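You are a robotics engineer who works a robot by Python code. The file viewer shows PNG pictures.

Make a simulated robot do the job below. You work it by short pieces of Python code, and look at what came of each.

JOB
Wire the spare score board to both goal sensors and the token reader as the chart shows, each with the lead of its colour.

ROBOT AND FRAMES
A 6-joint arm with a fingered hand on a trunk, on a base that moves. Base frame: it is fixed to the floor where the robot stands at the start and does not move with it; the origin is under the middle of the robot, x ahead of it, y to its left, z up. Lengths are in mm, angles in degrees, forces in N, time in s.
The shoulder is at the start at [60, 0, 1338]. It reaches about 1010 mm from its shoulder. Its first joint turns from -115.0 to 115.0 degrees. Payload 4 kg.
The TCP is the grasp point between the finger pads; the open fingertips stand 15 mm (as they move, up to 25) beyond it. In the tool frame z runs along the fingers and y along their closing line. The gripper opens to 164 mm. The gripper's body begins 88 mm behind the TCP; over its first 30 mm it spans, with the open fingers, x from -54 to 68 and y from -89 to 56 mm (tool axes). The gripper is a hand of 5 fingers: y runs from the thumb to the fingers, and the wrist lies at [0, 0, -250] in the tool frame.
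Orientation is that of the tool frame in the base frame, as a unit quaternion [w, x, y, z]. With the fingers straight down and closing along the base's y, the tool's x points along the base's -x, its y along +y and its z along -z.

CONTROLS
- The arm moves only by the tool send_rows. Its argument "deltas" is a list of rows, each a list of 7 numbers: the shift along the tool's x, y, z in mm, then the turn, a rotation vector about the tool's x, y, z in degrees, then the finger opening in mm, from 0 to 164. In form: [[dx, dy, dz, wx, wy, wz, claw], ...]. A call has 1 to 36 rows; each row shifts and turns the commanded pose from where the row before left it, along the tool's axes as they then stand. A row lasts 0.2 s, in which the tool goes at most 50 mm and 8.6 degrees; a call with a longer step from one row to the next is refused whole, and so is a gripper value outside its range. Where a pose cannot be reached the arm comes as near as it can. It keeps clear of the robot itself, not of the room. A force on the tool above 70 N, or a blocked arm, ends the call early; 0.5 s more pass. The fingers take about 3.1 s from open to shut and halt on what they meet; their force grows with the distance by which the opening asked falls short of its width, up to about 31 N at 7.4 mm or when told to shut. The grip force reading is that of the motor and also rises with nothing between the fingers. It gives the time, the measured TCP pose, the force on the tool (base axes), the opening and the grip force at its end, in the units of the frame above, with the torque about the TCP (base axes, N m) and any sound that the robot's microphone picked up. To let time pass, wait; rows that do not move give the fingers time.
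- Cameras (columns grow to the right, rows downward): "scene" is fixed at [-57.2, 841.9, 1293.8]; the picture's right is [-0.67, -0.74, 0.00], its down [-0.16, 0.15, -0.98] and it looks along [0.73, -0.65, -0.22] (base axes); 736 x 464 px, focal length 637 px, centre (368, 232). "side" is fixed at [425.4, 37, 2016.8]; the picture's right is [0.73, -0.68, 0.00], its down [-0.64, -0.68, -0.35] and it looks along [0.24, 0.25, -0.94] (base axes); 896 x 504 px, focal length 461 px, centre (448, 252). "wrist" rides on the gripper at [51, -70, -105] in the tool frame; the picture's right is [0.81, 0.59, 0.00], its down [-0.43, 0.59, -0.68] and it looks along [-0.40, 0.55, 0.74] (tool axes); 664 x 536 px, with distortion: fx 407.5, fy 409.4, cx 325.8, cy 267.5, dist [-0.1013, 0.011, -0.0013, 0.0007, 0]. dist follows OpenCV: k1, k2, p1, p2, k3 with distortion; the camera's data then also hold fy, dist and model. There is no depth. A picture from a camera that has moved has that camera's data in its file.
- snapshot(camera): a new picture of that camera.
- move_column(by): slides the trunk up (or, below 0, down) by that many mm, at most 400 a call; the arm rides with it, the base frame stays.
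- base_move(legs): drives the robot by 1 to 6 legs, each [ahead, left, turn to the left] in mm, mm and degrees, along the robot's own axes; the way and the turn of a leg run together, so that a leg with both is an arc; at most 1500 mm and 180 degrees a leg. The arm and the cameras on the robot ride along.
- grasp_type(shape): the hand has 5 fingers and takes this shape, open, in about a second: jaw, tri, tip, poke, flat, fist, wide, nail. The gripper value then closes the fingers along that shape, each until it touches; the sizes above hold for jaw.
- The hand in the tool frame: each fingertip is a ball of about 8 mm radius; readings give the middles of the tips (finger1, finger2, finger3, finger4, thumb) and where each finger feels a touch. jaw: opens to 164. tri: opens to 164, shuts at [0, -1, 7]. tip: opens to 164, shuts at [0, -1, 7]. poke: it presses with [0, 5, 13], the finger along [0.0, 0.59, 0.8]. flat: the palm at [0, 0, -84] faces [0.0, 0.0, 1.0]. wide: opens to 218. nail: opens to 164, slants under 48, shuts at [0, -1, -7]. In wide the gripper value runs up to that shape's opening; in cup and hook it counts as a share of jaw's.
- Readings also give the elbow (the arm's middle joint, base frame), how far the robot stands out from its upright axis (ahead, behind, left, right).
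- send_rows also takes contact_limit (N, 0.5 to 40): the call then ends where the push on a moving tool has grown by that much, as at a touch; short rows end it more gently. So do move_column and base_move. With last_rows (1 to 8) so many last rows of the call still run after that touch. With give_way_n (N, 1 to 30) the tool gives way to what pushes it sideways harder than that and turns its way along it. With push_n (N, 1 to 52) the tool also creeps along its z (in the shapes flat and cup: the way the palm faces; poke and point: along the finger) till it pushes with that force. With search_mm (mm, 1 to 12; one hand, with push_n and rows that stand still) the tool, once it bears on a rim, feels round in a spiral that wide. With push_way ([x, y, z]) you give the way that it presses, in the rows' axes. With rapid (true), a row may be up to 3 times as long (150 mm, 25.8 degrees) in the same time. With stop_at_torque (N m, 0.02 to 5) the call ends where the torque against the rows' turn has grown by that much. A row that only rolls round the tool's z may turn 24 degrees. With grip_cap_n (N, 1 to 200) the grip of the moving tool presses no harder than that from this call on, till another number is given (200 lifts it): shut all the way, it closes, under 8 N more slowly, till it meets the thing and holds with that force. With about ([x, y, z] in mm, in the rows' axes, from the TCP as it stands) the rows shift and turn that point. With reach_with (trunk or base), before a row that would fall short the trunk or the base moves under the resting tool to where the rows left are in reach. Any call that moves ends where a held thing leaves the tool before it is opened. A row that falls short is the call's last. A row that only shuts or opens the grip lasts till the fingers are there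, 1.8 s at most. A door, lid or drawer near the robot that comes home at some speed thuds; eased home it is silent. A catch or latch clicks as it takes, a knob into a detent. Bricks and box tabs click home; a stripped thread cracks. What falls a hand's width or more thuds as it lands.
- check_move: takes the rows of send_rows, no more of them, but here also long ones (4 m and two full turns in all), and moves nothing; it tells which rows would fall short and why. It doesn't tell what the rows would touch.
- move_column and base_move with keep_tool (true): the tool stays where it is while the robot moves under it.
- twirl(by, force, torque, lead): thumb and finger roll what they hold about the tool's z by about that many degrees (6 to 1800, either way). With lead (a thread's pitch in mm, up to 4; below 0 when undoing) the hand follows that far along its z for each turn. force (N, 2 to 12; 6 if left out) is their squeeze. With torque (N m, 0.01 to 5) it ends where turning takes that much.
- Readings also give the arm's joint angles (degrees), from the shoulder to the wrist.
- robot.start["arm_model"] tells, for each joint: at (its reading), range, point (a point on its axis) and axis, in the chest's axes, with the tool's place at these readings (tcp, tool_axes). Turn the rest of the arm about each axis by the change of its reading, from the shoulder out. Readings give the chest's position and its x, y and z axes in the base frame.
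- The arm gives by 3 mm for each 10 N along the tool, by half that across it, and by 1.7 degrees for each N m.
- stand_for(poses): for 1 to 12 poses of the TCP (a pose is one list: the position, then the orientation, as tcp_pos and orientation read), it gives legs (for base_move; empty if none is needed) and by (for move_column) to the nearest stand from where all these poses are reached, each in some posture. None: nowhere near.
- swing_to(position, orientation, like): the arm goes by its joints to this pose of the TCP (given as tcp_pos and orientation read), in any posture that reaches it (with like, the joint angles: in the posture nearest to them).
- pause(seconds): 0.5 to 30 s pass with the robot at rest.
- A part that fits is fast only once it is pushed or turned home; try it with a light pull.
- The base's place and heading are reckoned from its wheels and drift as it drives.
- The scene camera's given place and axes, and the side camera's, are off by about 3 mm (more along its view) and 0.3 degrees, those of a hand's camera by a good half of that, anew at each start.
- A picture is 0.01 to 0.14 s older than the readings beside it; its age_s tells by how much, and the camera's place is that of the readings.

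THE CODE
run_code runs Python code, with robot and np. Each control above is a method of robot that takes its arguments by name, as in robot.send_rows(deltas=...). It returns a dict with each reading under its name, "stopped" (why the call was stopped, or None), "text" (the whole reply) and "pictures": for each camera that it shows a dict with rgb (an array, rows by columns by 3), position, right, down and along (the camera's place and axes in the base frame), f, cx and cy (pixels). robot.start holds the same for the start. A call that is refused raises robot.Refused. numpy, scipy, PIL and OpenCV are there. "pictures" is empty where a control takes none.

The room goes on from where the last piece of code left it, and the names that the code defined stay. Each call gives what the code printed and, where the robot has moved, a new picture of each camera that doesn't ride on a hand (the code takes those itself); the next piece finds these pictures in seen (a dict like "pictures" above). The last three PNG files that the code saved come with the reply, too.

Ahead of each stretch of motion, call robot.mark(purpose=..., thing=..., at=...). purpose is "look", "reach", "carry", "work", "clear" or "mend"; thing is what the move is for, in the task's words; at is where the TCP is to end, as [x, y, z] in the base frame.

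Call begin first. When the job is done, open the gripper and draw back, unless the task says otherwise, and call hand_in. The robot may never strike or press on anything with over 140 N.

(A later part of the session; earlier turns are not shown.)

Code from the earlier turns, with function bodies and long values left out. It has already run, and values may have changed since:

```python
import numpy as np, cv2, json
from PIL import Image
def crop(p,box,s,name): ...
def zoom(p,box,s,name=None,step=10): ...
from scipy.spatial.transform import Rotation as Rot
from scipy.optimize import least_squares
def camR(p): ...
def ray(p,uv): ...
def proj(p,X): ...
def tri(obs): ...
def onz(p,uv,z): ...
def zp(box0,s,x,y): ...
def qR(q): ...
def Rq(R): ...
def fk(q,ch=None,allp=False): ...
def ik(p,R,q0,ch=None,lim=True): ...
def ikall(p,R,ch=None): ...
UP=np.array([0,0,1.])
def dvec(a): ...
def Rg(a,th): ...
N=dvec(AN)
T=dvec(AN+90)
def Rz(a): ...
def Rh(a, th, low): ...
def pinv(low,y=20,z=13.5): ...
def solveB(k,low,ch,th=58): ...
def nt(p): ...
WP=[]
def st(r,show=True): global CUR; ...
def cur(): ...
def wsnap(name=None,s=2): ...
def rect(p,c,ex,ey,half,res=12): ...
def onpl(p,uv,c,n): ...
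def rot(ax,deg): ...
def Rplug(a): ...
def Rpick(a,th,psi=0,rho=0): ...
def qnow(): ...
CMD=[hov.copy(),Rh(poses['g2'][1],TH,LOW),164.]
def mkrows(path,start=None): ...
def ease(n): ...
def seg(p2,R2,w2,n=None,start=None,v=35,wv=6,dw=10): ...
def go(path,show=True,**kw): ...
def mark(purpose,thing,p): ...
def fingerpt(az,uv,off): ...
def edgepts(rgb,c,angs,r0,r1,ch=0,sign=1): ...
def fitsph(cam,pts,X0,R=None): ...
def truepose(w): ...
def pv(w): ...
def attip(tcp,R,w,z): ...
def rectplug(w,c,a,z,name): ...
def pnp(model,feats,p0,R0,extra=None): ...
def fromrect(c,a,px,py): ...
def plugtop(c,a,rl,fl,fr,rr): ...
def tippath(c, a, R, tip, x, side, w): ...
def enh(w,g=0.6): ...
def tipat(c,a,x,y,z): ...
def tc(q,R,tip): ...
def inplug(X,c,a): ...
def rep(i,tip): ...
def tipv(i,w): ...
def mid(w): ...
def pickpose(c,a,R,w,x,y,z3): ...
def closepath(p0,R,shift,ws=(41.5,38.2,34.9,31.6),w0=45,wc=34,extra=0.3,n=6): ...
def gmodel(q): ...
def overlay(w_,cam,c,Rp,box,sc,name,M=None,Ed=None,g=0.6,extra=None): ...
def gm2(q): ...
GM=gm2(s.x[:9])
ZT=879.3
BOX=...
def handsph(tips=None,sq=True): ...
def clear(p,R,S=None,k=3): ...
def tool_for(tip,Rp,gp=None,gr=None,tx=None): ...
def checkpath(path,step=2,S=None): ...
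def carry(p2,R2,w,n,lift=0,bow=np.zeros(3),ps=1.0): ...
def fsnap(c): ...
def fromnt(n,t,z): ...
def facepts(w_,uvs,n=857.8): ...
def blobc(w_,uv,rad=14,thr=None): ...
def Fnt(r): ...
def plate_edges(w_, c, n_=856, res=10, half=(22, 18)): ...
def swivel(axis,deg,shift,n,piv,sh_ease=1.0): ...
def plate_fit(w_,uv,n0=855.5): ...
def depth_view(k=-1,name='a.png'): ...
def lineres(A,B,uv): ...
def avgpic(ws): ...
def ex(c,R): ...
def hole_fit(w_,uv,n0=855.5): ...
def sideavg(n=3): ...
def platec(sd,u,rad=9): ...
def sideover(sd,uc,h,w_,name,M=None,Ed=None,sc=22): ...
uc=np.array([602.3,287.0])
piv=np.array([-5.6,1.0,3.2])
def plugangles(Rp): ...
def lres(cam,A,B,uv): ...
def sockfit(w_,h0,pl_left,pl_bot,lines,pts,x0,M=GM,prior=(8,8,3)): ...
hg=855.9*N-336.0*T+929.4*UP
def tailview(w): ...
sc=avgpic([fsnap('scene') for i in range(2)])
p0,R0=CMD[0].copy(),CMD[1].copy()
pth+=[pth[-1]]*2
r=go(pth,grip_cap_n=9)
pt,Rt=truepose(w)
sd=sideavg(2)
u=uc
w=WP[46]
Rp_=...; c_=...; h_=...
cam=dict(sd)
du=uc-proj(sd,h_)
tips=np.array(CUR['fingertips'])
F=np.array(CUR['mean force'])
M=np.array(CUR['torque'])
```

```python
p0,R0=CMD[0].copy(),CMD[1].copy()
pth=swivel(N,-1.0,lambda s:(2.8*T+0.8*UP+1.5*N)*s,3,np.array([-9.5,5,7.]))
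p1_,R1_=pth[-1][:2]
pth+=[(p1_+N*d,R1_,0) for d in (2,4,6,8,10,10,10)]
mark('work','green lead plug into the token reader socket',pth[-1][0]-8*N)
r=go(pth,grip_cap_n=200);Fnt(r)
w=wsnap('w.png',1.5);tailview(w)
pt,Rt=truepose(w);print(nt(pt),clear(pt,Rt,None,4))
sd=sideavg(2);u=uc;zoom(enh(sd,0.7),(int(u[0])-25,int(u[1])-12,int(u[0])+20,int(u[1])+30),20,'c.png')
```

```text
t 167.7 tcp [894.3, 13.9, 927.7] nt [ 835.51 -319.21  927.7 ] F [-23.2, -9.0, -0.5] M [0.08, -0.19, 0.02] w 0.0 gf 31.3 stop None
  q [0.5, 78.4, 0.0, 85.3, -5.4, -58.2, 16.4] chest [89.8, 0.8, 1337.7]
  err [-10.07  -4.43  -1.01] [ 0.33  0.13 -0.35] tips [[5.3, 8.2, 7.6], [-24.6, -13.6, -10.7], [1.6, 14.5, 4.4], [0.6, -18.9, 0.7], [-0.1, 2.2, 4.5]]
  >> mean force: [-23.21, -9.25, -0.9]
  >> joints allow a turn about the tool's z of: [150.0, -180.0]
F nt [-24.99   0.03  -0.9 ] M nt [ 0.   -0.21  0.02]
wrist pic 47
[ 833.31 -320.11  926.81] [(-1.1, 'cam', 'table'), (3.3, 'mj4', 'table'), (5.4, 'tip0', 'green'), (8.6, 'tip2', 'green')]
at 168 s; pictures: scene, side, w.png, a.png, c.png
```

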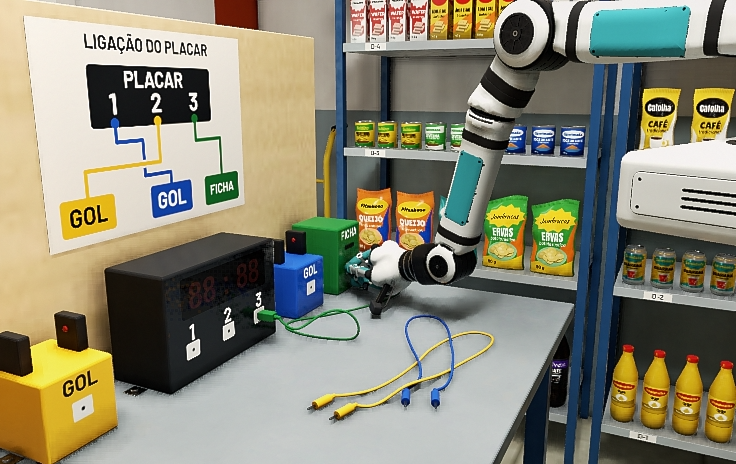

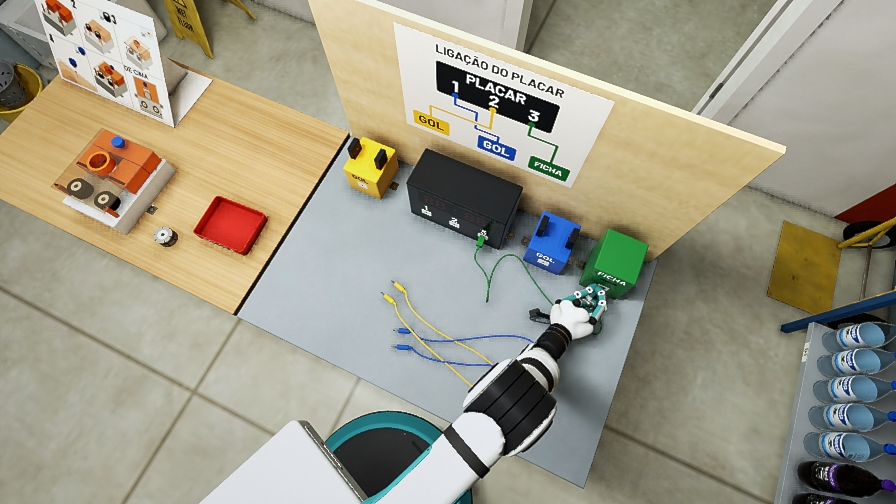

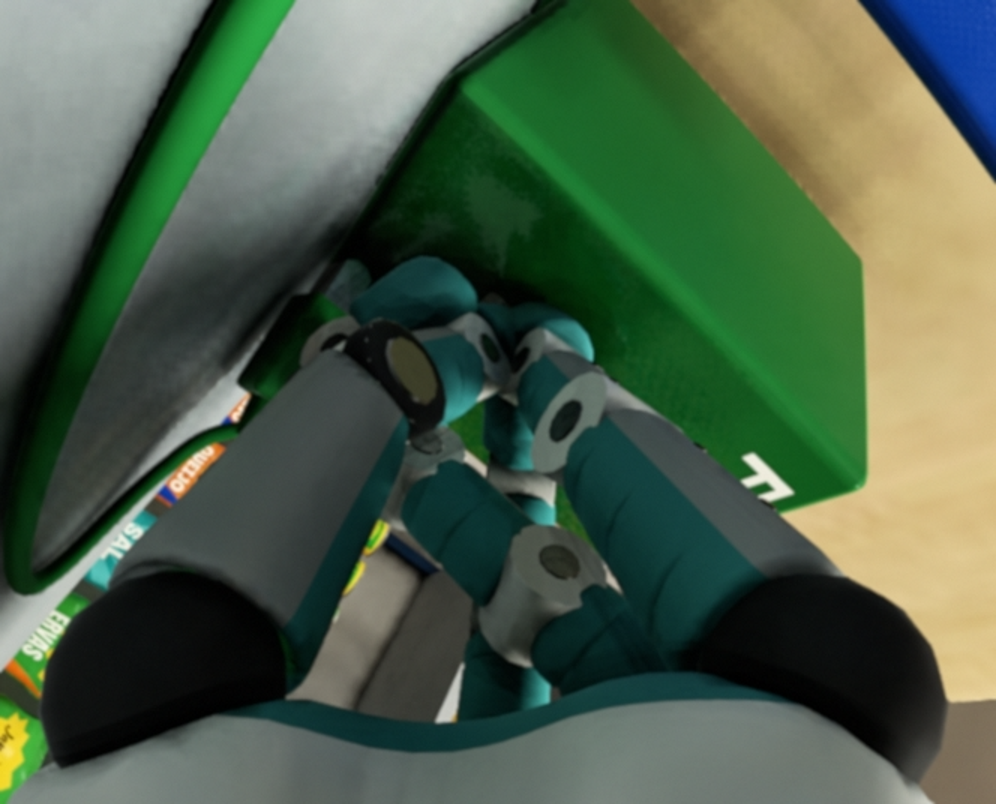

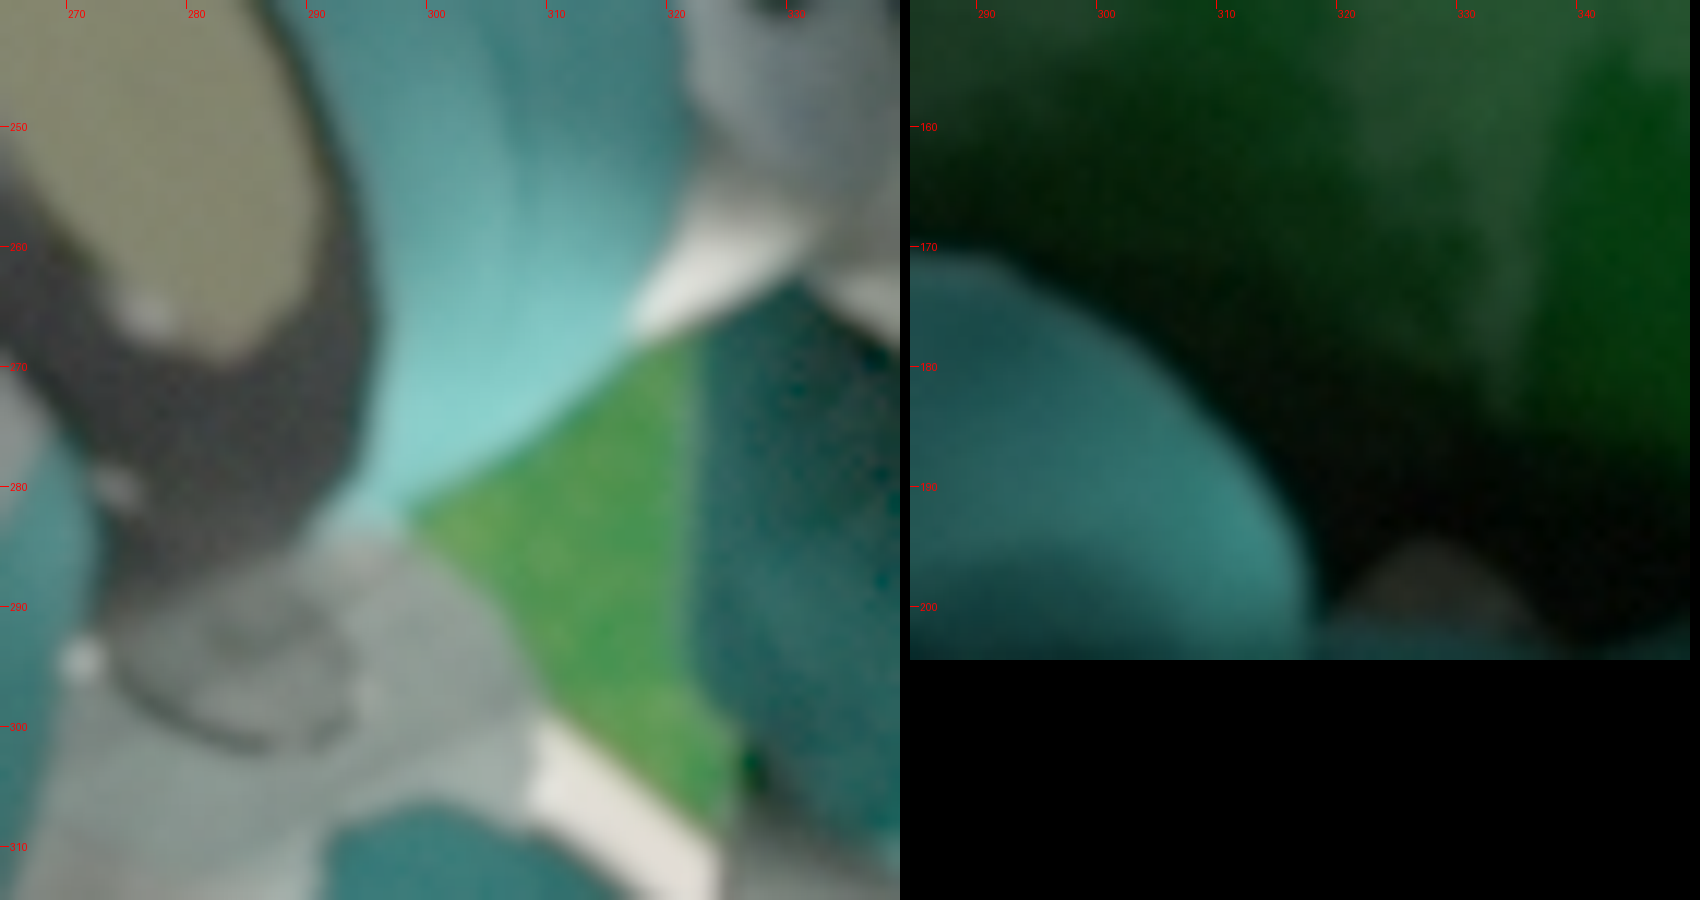

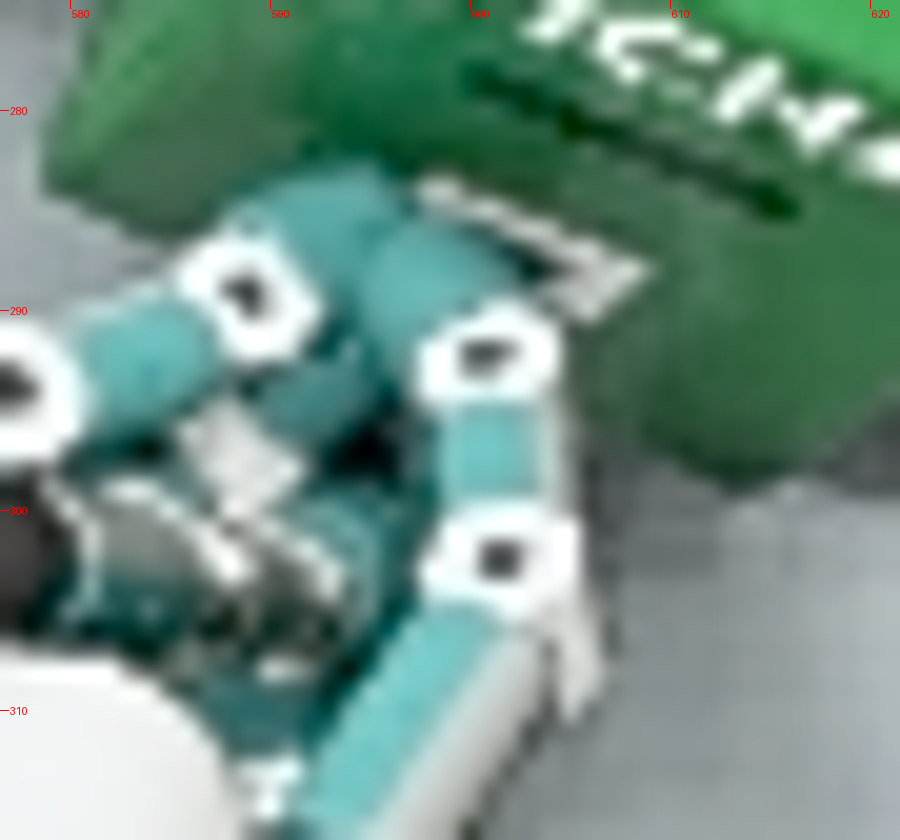

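```python
p0,R0=CMD[0].copy(),CMD[1].copy()
pth=[(p0-N*d+UP*h+T*t_,R0,w_) for d,h,t_,w_ in [(10,0,0,0),(19,5,1,8),(27,14,3,18),(35,25,6,28),(42,35,9,38),(47,42,11,45),(49,45,12,45),(49,45,12,45)]]
mark('mend','green lead plug that fell from the token reader socket',pth[-1][0])
r=go(pth,grip_cap_n=20);Fnt(r)
w=wsnap('w.png',1.5)
sd=sideavg(2);u=uc;zoom(enh(sd,0.7),(int(u[0])-50,int(u[1])-20,int(u[0])+30,int(u[1])+50),13,'c.png')
sc=avgpic([fsnap('scene') for i in range(2)]);zoom(enh(sc),(320,240,420,330),10,'a.png')
```

```text
t 169.8 tcp [855.6, 10.4, 975.3] nt [ 798.27 -308.09  975.3 ] F [0.0, -0.3, 0.6] M [0.01, -0.02, 0.01] w 43.9 gf 0.0 stop None
  q [1.1, 68.7, 0.0, 99.6, -5.9, -63.1, 15.9] chest [91.6, 0.8, 1338.5]
  err [ 1.18 -0.87  1.59] [ 0.22 -0.1   0.05] tips [[28.0, -7.9, 6.7], [16.7, 23.6, 7.1], [-16.9, 25.0, 6.9], [-27.8, -8.9, 5.7], [0.5, -30.1, 6.1]]
  >> joints allow a turn about the tool's z of: [150.0, -180.0]
F nt [-0.11 -0.28  0.6 ] M nt [ 0.   -0.02  0.01]
wrist pic 48
at 170 s; pictures: scene, side, w.png, c.png, a.png
```

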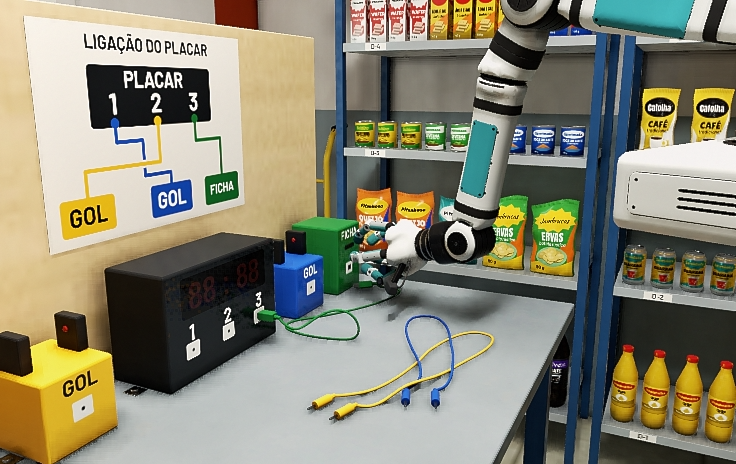

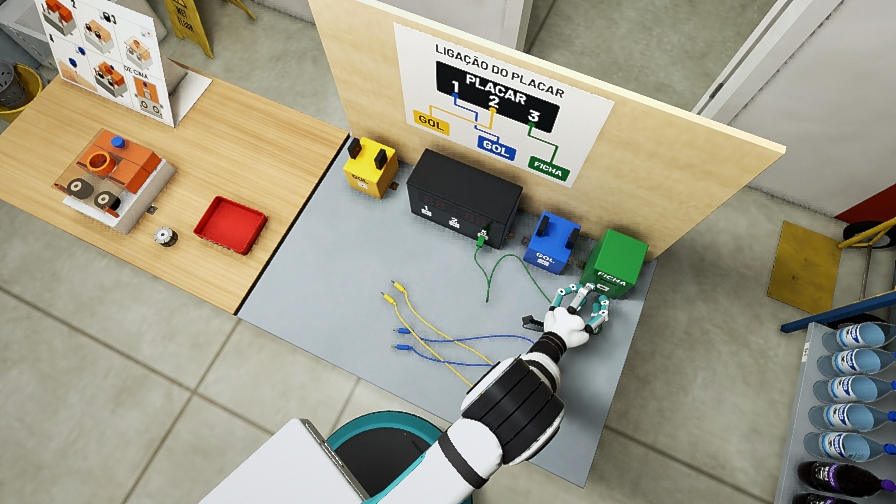

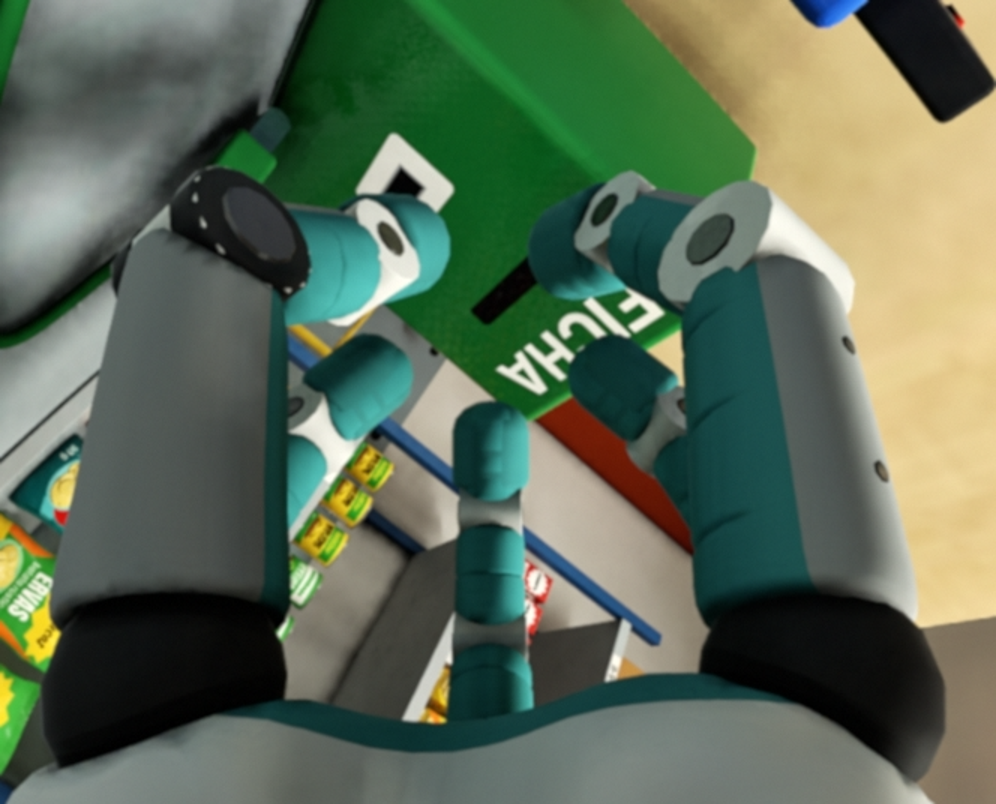

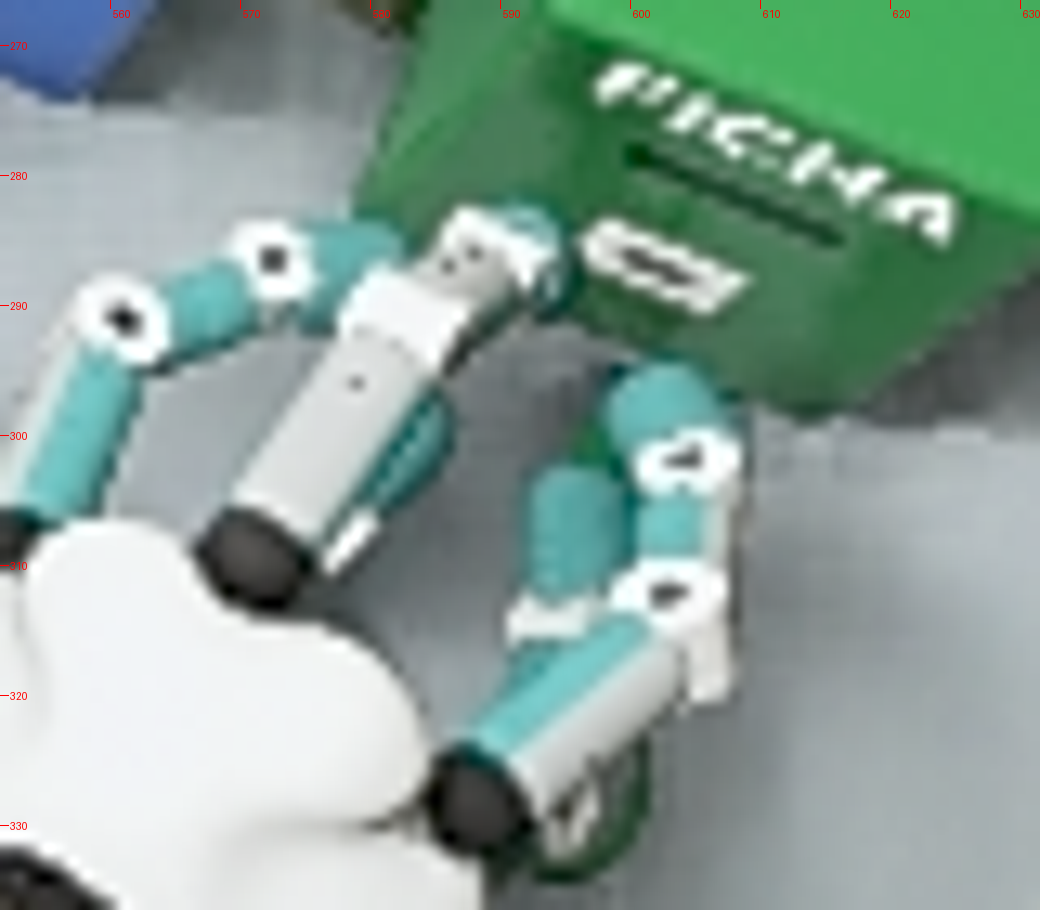

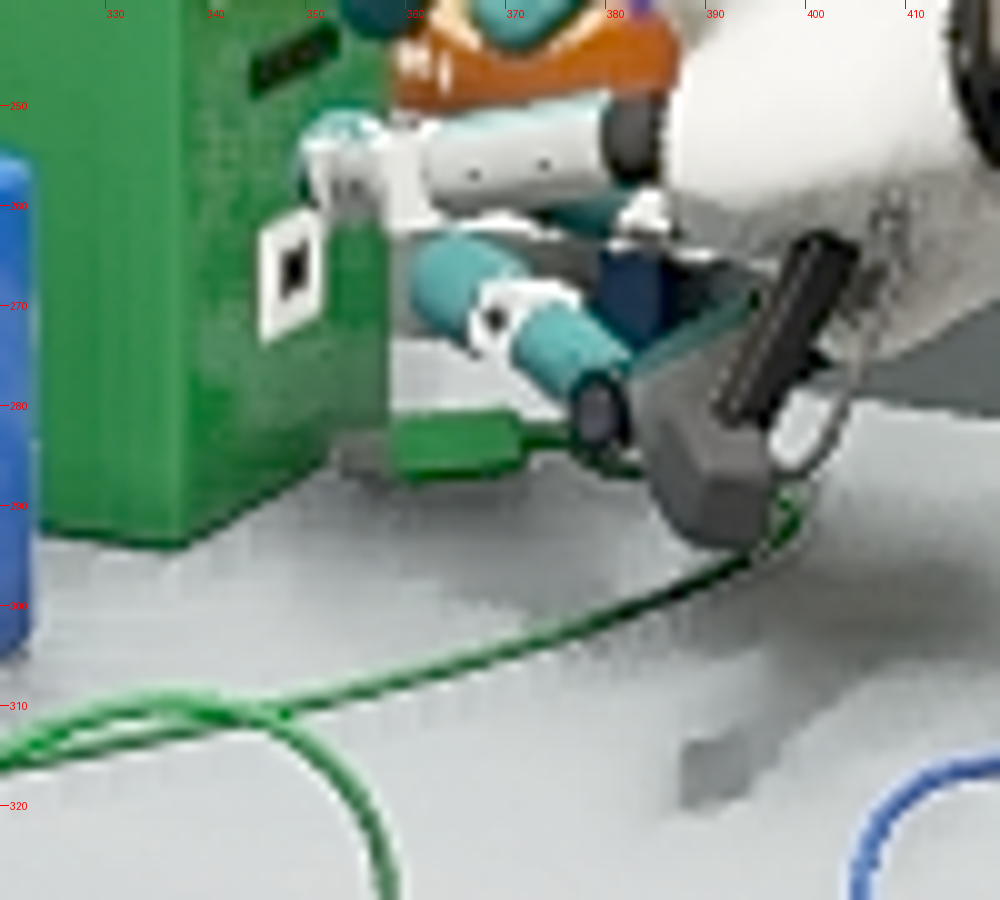

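```python
w=wsnap()
a=zoom(enh(w,0.6),(120,55,220,155),9);b=zoom(enh(WP[47],0.6),(140,160,260,300),6.4)
im=Image.new('RGB',(1680,900));im.paste(a,(0,0));im.paste(b,(905,0));im.save('a.png')
zoom(enh(sc),(348,272,388,297),30,'b.png',step=2)
```

```text
wrist pic 49
at 170 s; pictures: a.png, b.png
```

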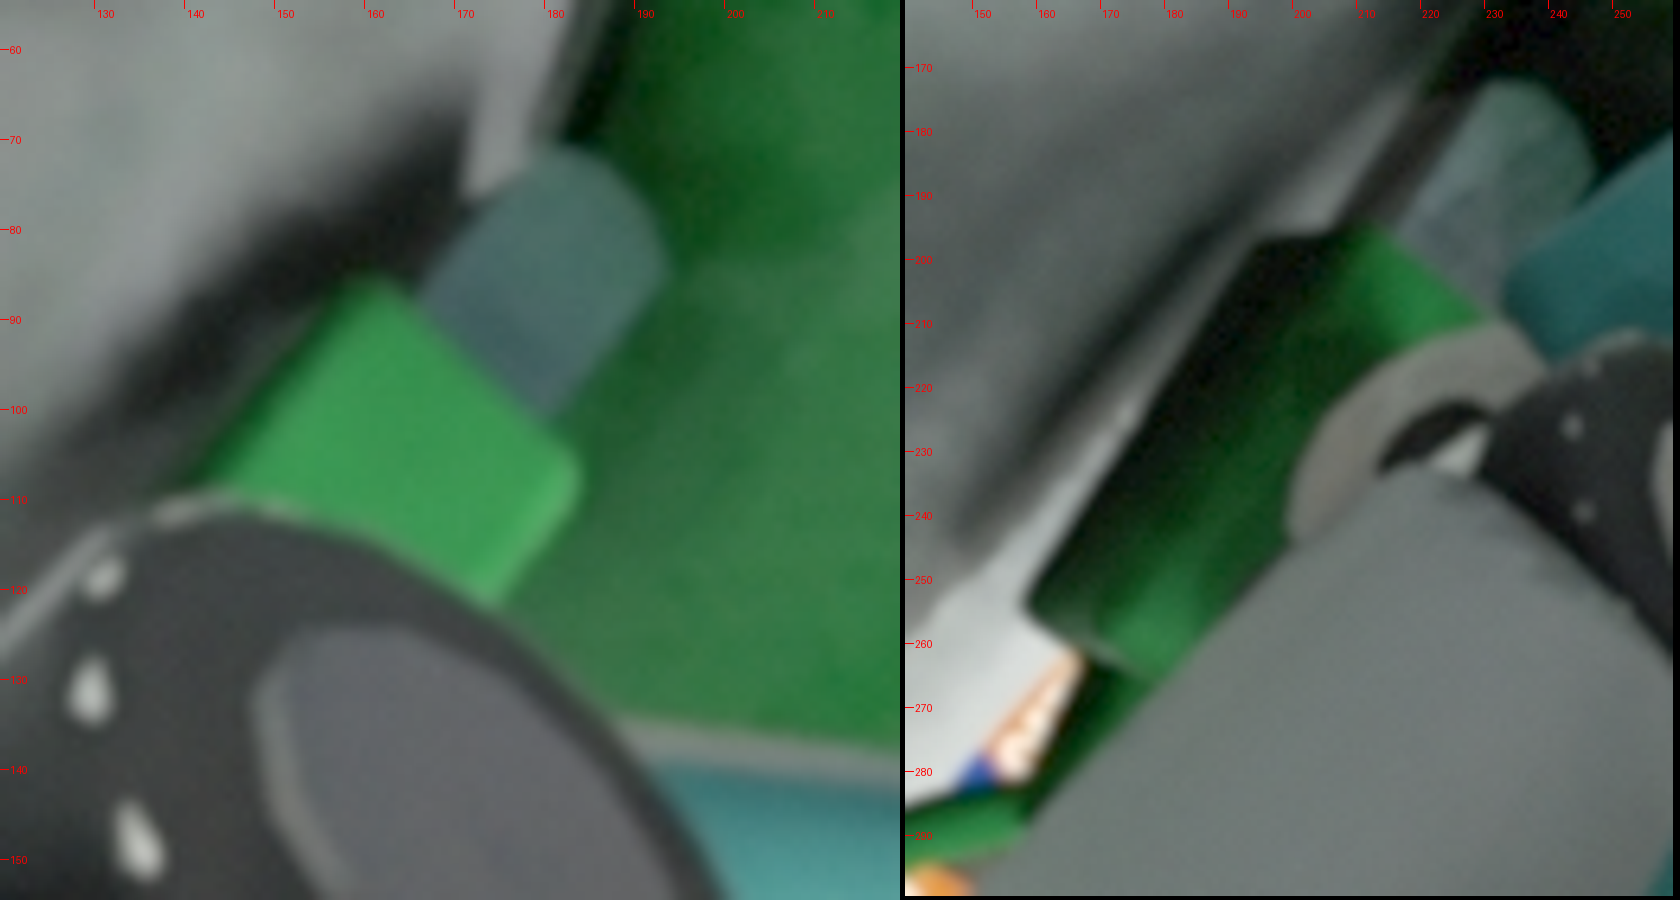

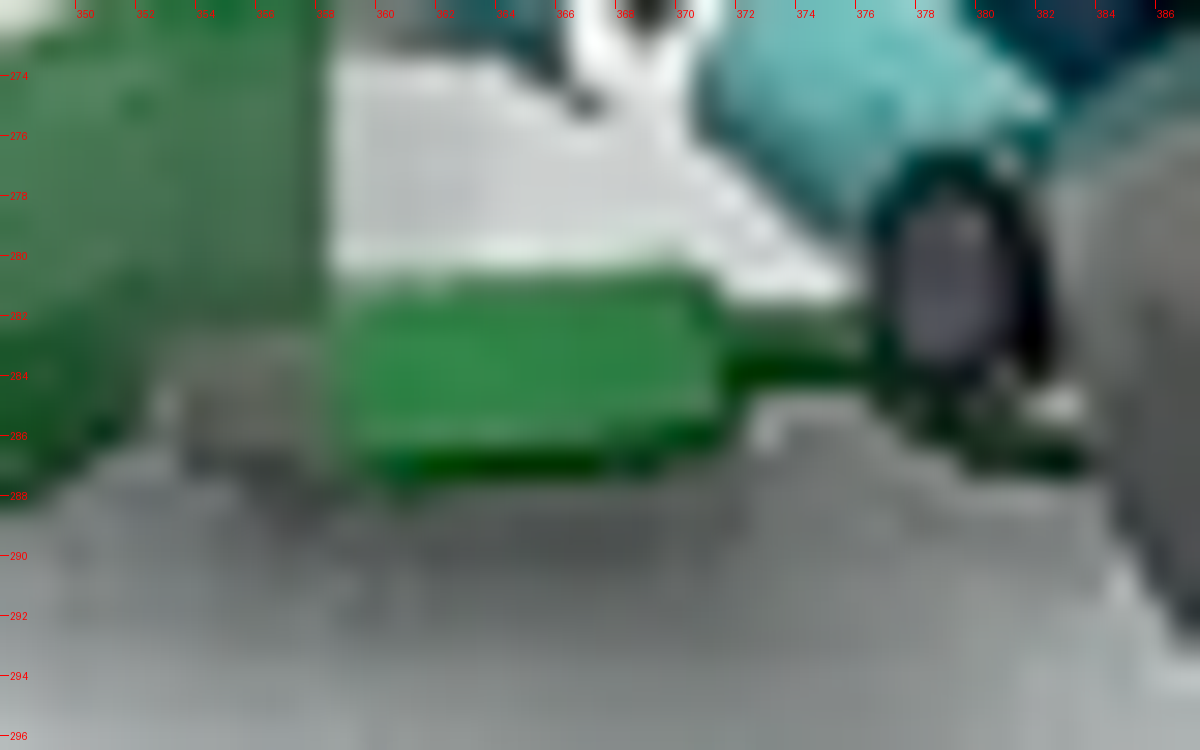

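```python
W47,W49=WP[47],WP[49]
def mdl(x): return x[0]*N+x[1]*T+x[2]*UP,np.c_[N,T,UP]@Rot.from_euler('ZYX',x[3:6],degrees=True).as_matrix()
def f(x):
    c,Rp=mdl(x);X=lambda k:c+Rp@GM[k];r_=[]
    for k,uv in {'ftl':(160.5,84.5),'ftr':(184.5,106),'ntl':(178.5,72.5),'ntr':(193.5,85),'ttl':(184,70.8)}.items(): r_+=list(proj(W49,X(k))-uv)
    r_+=[lres(W49,X('ftl'),X('rtl'),(146,106)),lres(W49,X('fbl'),X('rbl'),(139,106.5)),lres(W49,X('ftr'),X('rtr'),(175,121))]
    d=x[6:9]
    for k,uv in {'ftl':(211,193.5),'fbl':(193.5,196.5),'rbl':(157.5,254.5),'rtl':(172,262),'ntl':(229.5,172.5),'rel':(155,287)}.items(): r_+=list(0.7*(proj(W47,X(k)+d)-uv))
    r_+=list(0.4*d)
    return np.array(r_)
s=least_squares(f,np.array([825,-345,890,0,5,-60,0,0,0.]));print(s.x.round(1),s.fun.round(1),(0.7*np.sqrt(np.diag(np.linalg.inv(s.jac.T@s.jac)))).round(1))
cF,RF=mdl(s.x)
for k in ('fbl','rbl','ftl','rtl','tbl','ttl','ttr','rel','ftr','fbr'): print(k,nt(cF+RF@GM[k])-[0,0,ZT])
a=overlay(W49,W49,cF,RF,(100,55,220,175),7,None);b=overlay(sc,sc,cF,RF,(345,268,390,300),20,None)
im=Image.new('RGB',(1750,840));im.paste(a,(0,0));im.paste(b,(845,0));im.save('a.png')
overlay(sd,sd,cF,RF,(575,280,625,340),15,'b.png')
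```

```text
[ 830.  -354.   889.8   23.2    8.5  -63.6   -2.5   -2.4    0.8] [ 0.1  0.6  0.   1.3  0.8 -1.3 -0.8 -0.7  1.5  1.7 -1.  -0.9 -0.3 -1.   0.6  0.1 -1.7 -1.8  0.  -2.4 -1.9  0.2  1.1  5.1  1.6 -1.  -0.9  0.3] [1.2 1.2 0.6 1.2 0.4 1.1 1.4 0.7 0.5]
fbl [ 842.34 -352.05   -0.35]
rbl [ 817.56 -362.65    3.67]
ftl [ 838.42 -340.67    5.53]
rtl [ 813.64 -351.27    9.56]
tbl [ 855.35 -347.95    2.71]
ttl [ 852.04 -338.31    7.69]
ttr [ 852.95 -339.4    10.4 ]
rel [ 808.74 -363.1    13.94]
ftr [ 842.36 -345.4    17.3 ]
fbr [ 846.27 -356.78   11.42]
at 170 s; pictures: a.png, b.png
```

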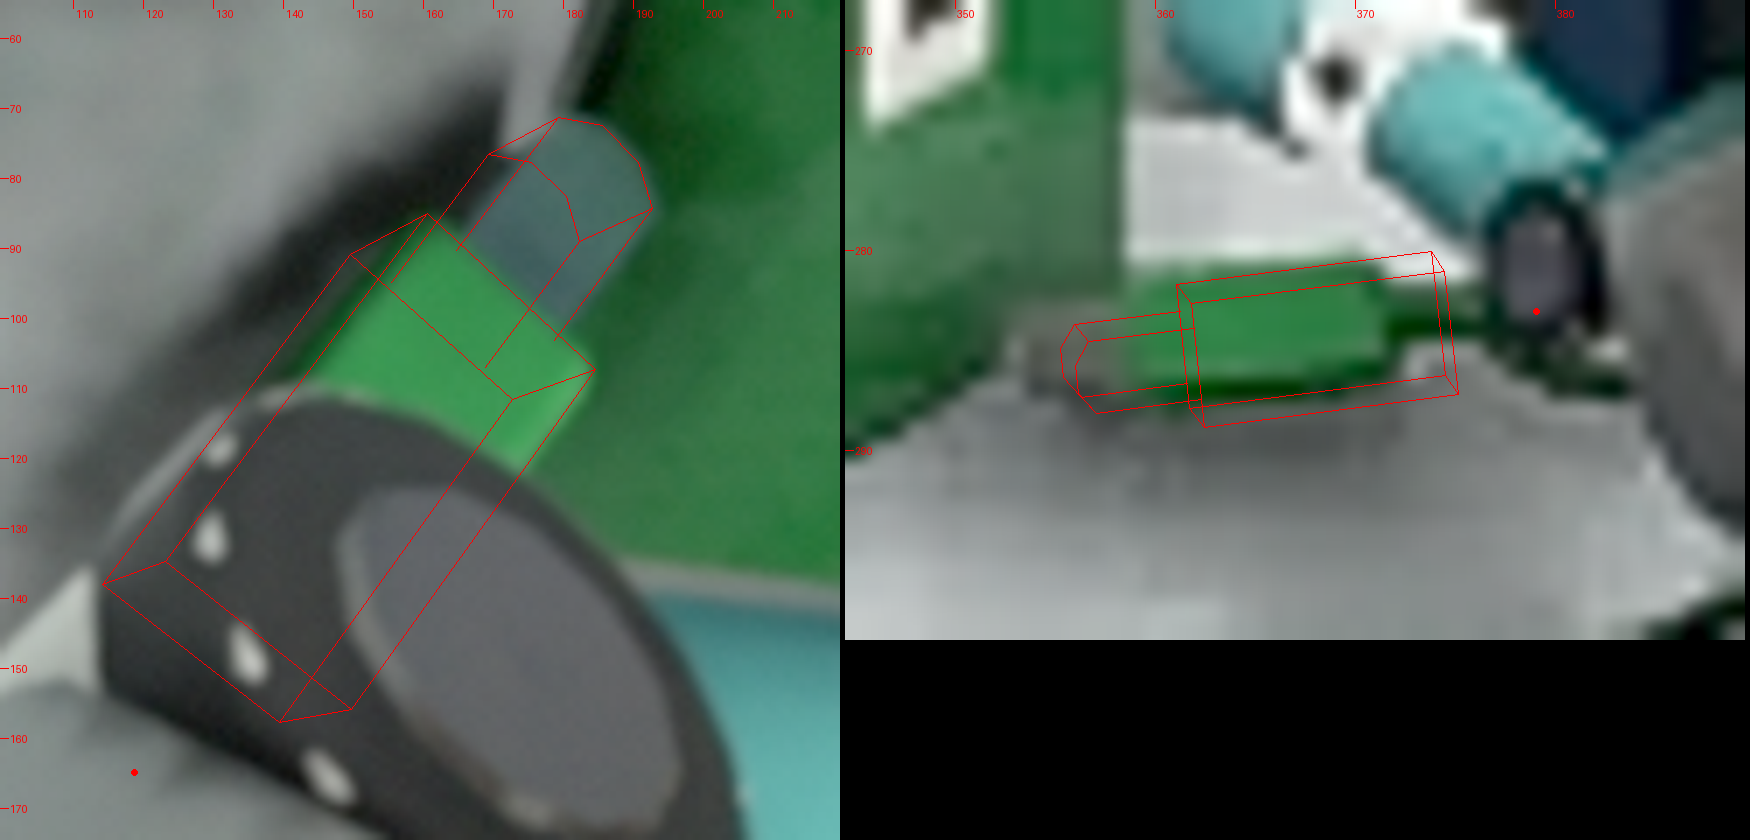

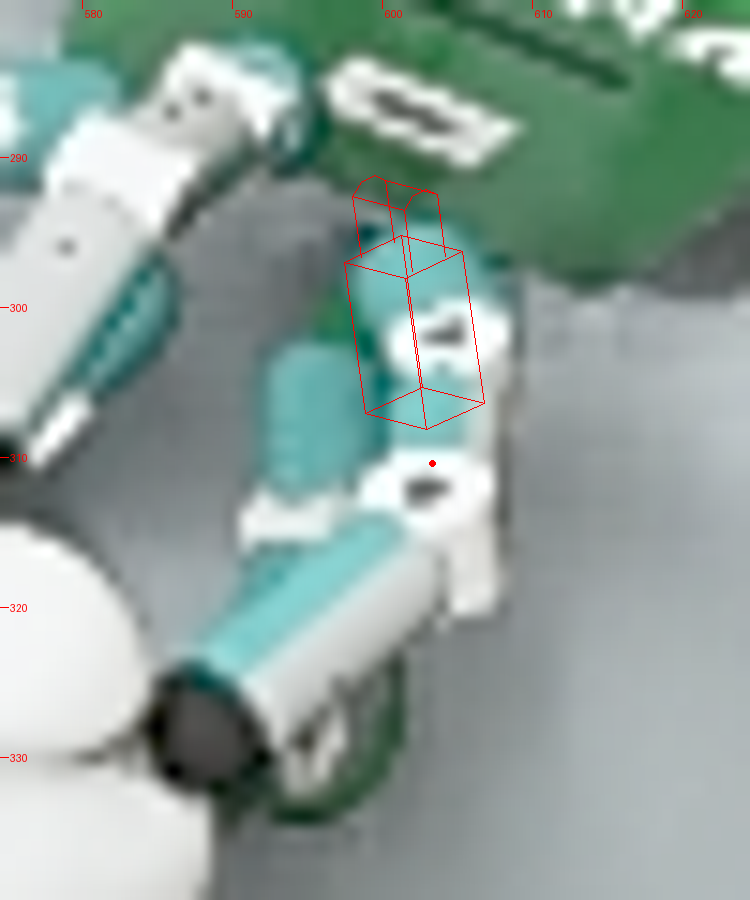

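```python
print('cord side',[nt(onz(sd,u,ZT+2)).round(0)[:2].tolist() for u in [(600.5,324),(600.5,329),(597,333.3),(593,333.5),(590,331),(550,303),(540,293)]])
print('cord wrist',[nt(onz(W49,u,ZT+2)).round(0)[:2].tolist() for u in [(70,182),(45,202),(20,220),(3,226)]])
print('plug side',[nt(onz(sd,u,ZT+8)).round(0)[:2].tolist() for u in [(595.3,302),(596.8,299.3),(596.5,297),(597.5,295.5)]], nt(onpl(sd,uc,855.9*N,N)),nt(onz(sd,uc,929.4)))
def So(w_): 
    S=handsph(np.array([tipv(i,w_) for i in range(5)]))
    return [(n_,c,rad-(2 if n_[:2]=='dj' else 1 if n_[:3]=='tip' else 0)) for n_,c,rad in S]
BOX['green']=(856,965,-386,-290,140)
cP=831*N-346*T;aP=21.8+5
for th,psi,rho in [(48,-8,-8),(50,0,-10),(53,0,-10),(55,0,-10),(53,0,-14),(56,0,-8),(53,6,-12),(53,-6,-12),(58,0,-8)]:
    R_=Rpick(aP,th,psi,rho);p_=pickpose(cP,aP,R_,46,-10,0,10)
    cl=clear(p_,R_,So(46),30);tb=[c for c in cl if c[2]=='table'][:2];bx=[c for c in cl if c[2]=='green'][:2]
    print((th,psi,rho),tb,bx,[inplug(p_+R_@tipv(i,46),cP,aP).round(0).tolist() for i in (2,3)],ik(p_,R_,qnow()+[0,0,0,0,20,90],np.array(CUR['chest position']))[0].round(0))
```

```text
cord side [[777.0, -370.0], [765.0, -374.0], [751.0, -370.0], [747.0, -361.0], [750.0, -352.0], [774.0, -238.0], [788.0, -206.0]]
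cord wrist [[795.0, -377.0], [782.0, -378.0], [769.0, -377.0], [761.0, -372.0]]
plug side [[823.0, -339.0], [831.0, -341.0], [836.0, -338.0], [841.0, -339.0]] [ 855.9  -337.36  915.79] [ 850.37 -334.71  929.4 ]
(48, -8, -8) [(0.0, 'dj2', 'table'), (2.0, 'tip2', 'table')] [(-8.0, 'dj0', 'green'), (-8.0, 'tip0', 'green')] [[-7.0, -18.0, 10.0], [-13.0, 18.0, 15.0]] [ 13.  77.  66. -93. -38. 170.]
(50, 0, -10) [(-0.6, 'dj2', 'table'), (2.0, 'tip2', 'table')] [(-8.0, 'dj0', 'green'), (-8.0, 'tip0', 'green')] [[-10.0, -18.0, 10.0], [-10.0, 18.0, 16.0]] [ 12.  76.  71. -81. -35. 166.]
(53, 0, -10) [(-1.7, 'dj2', 'table'), (2.0, 'tip2', 'table')] [(-7.3, 'tip0', 'green'), (-5.9, 'dj0', 'green')] [[-10.0, -18.0, 10.0], [-10.0, 18.0, 16.0]] [ 13.  76.  72. -75. -37. 160.]
(55, 0, -10) [(-2.4, 'dj2', 'table'), (2.0, 'tip2', 'table')] [(-5.8, 'tip0', 'green'), (-3.6, 'dj0', 'green')] [[-10.0, -18.0, 10.0], [-10.0, 18.0, 16.0]] [ 13.  76.  73. -72. -39. 157.]
(53, 0, -14) [(-2.3, 'dj2', 'table'), (2.0, 'tip2', 'table')] [(-7.6, 'tip0', 'green'), (-6.3, 'dj0', 'green')] [[-10.0, -18.0, 10.0], [-10.0, 18.0, 19.0]] [ 13.  77.  70. -80. -40. 167.]
(56, 0, -8) [(-2.4, 'dj2', 'table'), (2.0, 'tip2', 'table')] [(-4.8, 'tip0', 'green'), (-2.2, 'dj0', 'green')] [[-10.0, -18.0, 10.0], [-10.0, 18.0, 15.0]] [ 13.  76.  74. -68. -39. 151.]
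(53, 6, -12) [(-1.5, 'dj2', 'table'), (2.0, 'tip2', 'table')] [(-7.6, 'tip0', 'green'), (-6.2, 'dj0', 'green')] [[-12.0, -18.0, 10.0], [-8.0, 18.0, 18.0]] [ 11.  75.  74. -69. -34. 160.]
(53, -6, -12) [(-2.4, 'dj2', 'table'), (2.0, 'tip2', 'table')] [(-7.0, 'tip0', 'green'), (-5.7, 'dj0', 'green')] [[-8.0, -18.0, 10.0], [-12.0, 18.0, 18.0]] [ 14.  79.  66. -86. -43. 166.]
(58, 0, -8) [(-3.1, 'dj2', 'table'), (1.7, 'mj2', 'table')] [(-3.2, 'tip0', 'green'), (0.2, 'dj0', 'green')] [[-10.0, -18.0, 10.0], [-10.0, 18.0, 15.0]] [ 13.  77.  74. -65. -41. 149.]
at 170 s; pictures: none, as the robot has not moved
```

```python
cP=831*N-350*T;aP=21.8+10
R1=Rpick(aP,58,-4,-7);p1=pickpose(cP,aP,R1,46,-10.5,0,13)
CMD[0]=(cur()[0]+truepose(W49)[0])/2
pp1=p1+18*UP-12*dvec(aP)
print(np.degrees(Rot.from_matrix(CMD[1].T@R1).magnitude()))
pth=carry(pp1,R1,46,22,lift=12,bow=-12*N,ps=1.8)
checkpath(pth,2,So(46))
print(clear(p1,R1,So(46),5))
```

```text
92.78438707438454
max step 7.0 6.7
0 [ 798. -307.  975.] [  1.  68.  99.  -6. -62.  18.] 0.0 [(33.0, 'tip1', 'green'), (36.2, 'tip0', 'green')]
2 [ 796. -308.  977.] [  1.  67. 100.  -7. -60.  22.] 0.0 [(34.3, 'tip1', 'green'), (37.4, 'tip0', 'green')]
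4 [ 794. -309.  979.] [  2.  65. 101. -10. -56.  29.] 0.0 [(36.0, 'tip1', 'green'), (38.8, 'tip0', 'green')]
6 [ 792. -311.  980.] [  3.  64. 102. -14. -52.  39.] 0.0 [(37.8, 'tip1', 'green'), (39.9, 'tip0', 'green')]
8 [ 791. -315.  980.] [  5.  62. 101. -22. -46.  55.] 0.0 [(38.6, 'tip1', 'green'), (39.9, 'tip0', 'green')]
10 [ 792. -321.  976.] [  8.  62.  98. -33. -42.  75.] 0.0 [(37.2, 'tip1', 'green'), (37.7, 'tip0', 'green')]
12 [ 796. -329.  969.] [ 10.  64.  93. -47. -40.  97.] 0.0 [(32.4, 'tip0', 'green'), (33.1, 'tip1', 'green')]
14 [ 802. -337.  959.] [ 12.  67.  88. -60. -40. 118.] 0.0 [(25.5, 'tip0', 'green'), (27.4, 'tip1', 'green')]
16 [ 808. -344.  951.] [ 14.  70.  82. -69. -42. 134.] 0.0 [(19.0, 'tip0', 'green'), (21.9, 'tip1', 'green')]
18 [ 812. -350.  944.] [ 15.  73.  77. -75. -44. 144.] 0.0 [(14.1, 'tip0', 'green'), (17.5, 'dj0', 'green')]
20 [ 815. -353.  939.] [ 16.  75.  74. -78. -45. 151.] 0.0 [(10.7, 'tip0', 'green'), (13.9, 'dj0', 'green')]
21 [ 817. -355.  937.] [ 16.  76.  72. -80. -46. 154.] 0.0 [(9.3, 'tip0', 'green'), (12.4, 'dj0', 'green')]
every row is in reach
fingertips at the last pose, as now bent (base frame): [[908.0, -16.0, 958.0], [915.0, -42.0, 936.0], [893.0, -41.0, 910.0], [872.0, -14.0, 915.0], [882.0, 3.0, 944.0]]
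[(-2.5, 'tip0', 'green'), (-0.1, 'dj2', 'table'), (0.6, 'dj0', 'green'), (1.8, 'tip1', 'green'), (4.5, 'mj2', 'table')]
at 170 s; pictures: scene, side
```

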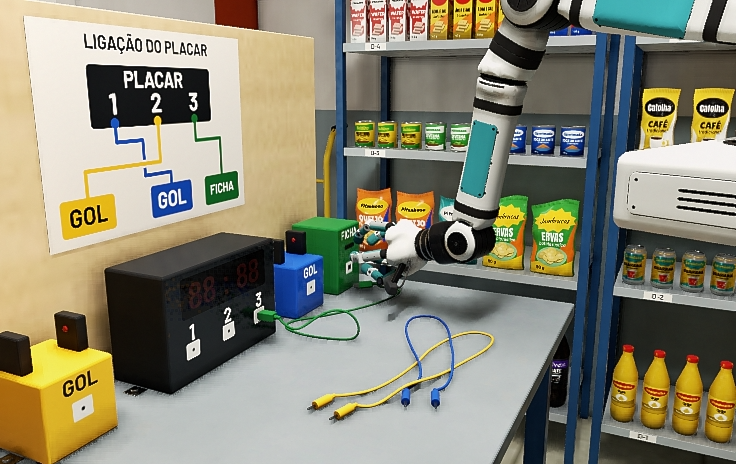

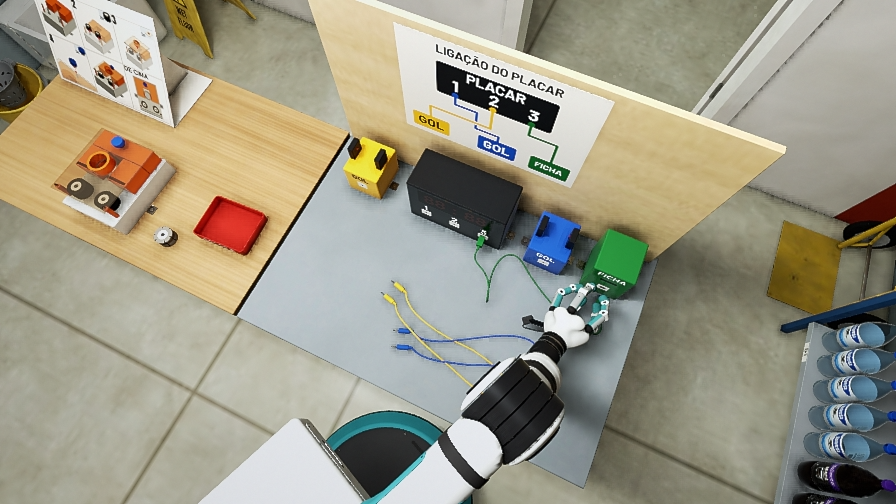

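```python
pth=carry(pp1,R1,46,19,lift=10,bow=-10*N,ps=1.8)
mark('mend','green lead plug that fell from the token reader socket',p1)
r=go(pth)
w=wsnap('w.png',1.5)
zoom(enh(w,0.6),(215,150,375,350),5,'b.png')
rectplug(enh(w),cP,aP,ZT+12,'a.png')
```

```text
t 174.1 tcp [889.5, -26.6, 936.0] nt [ 816.01 -355.03  936.  ] F [0.2, -0.6, 0.2] M [-0.03, 0.02, 0.02] w 45.6 gf 0.0 stop None
  q [16.1, 75.2, 0.0, 72.9, -79.4, -46.4, 153.3] chest [93.5, 0.7, 1337.8]
  err [-0.69 -0.26 -1.21] [ 0.1  -0.07  0.09] tips [[28.8, -9.2, 5.8], [17.5, 25.0, 7.1], [-18.5, 25.2, 6.1], [-28.7, -8.9, 5.8], [-0.3, -31.5, 6.2]]
  >> joints allow a turn about the tool's z of: [10.0, -320.0]
wrist pic 50
2 31.3 -21.2 -18.5 907.6
2 25 -18.8 -15.2 912.4
3 30.0 -23.3 17.1 912.8
3 25 -20.9 13.9 915.9
at 174 s; pictures: scene, side, w.png, b.png, a.png
```

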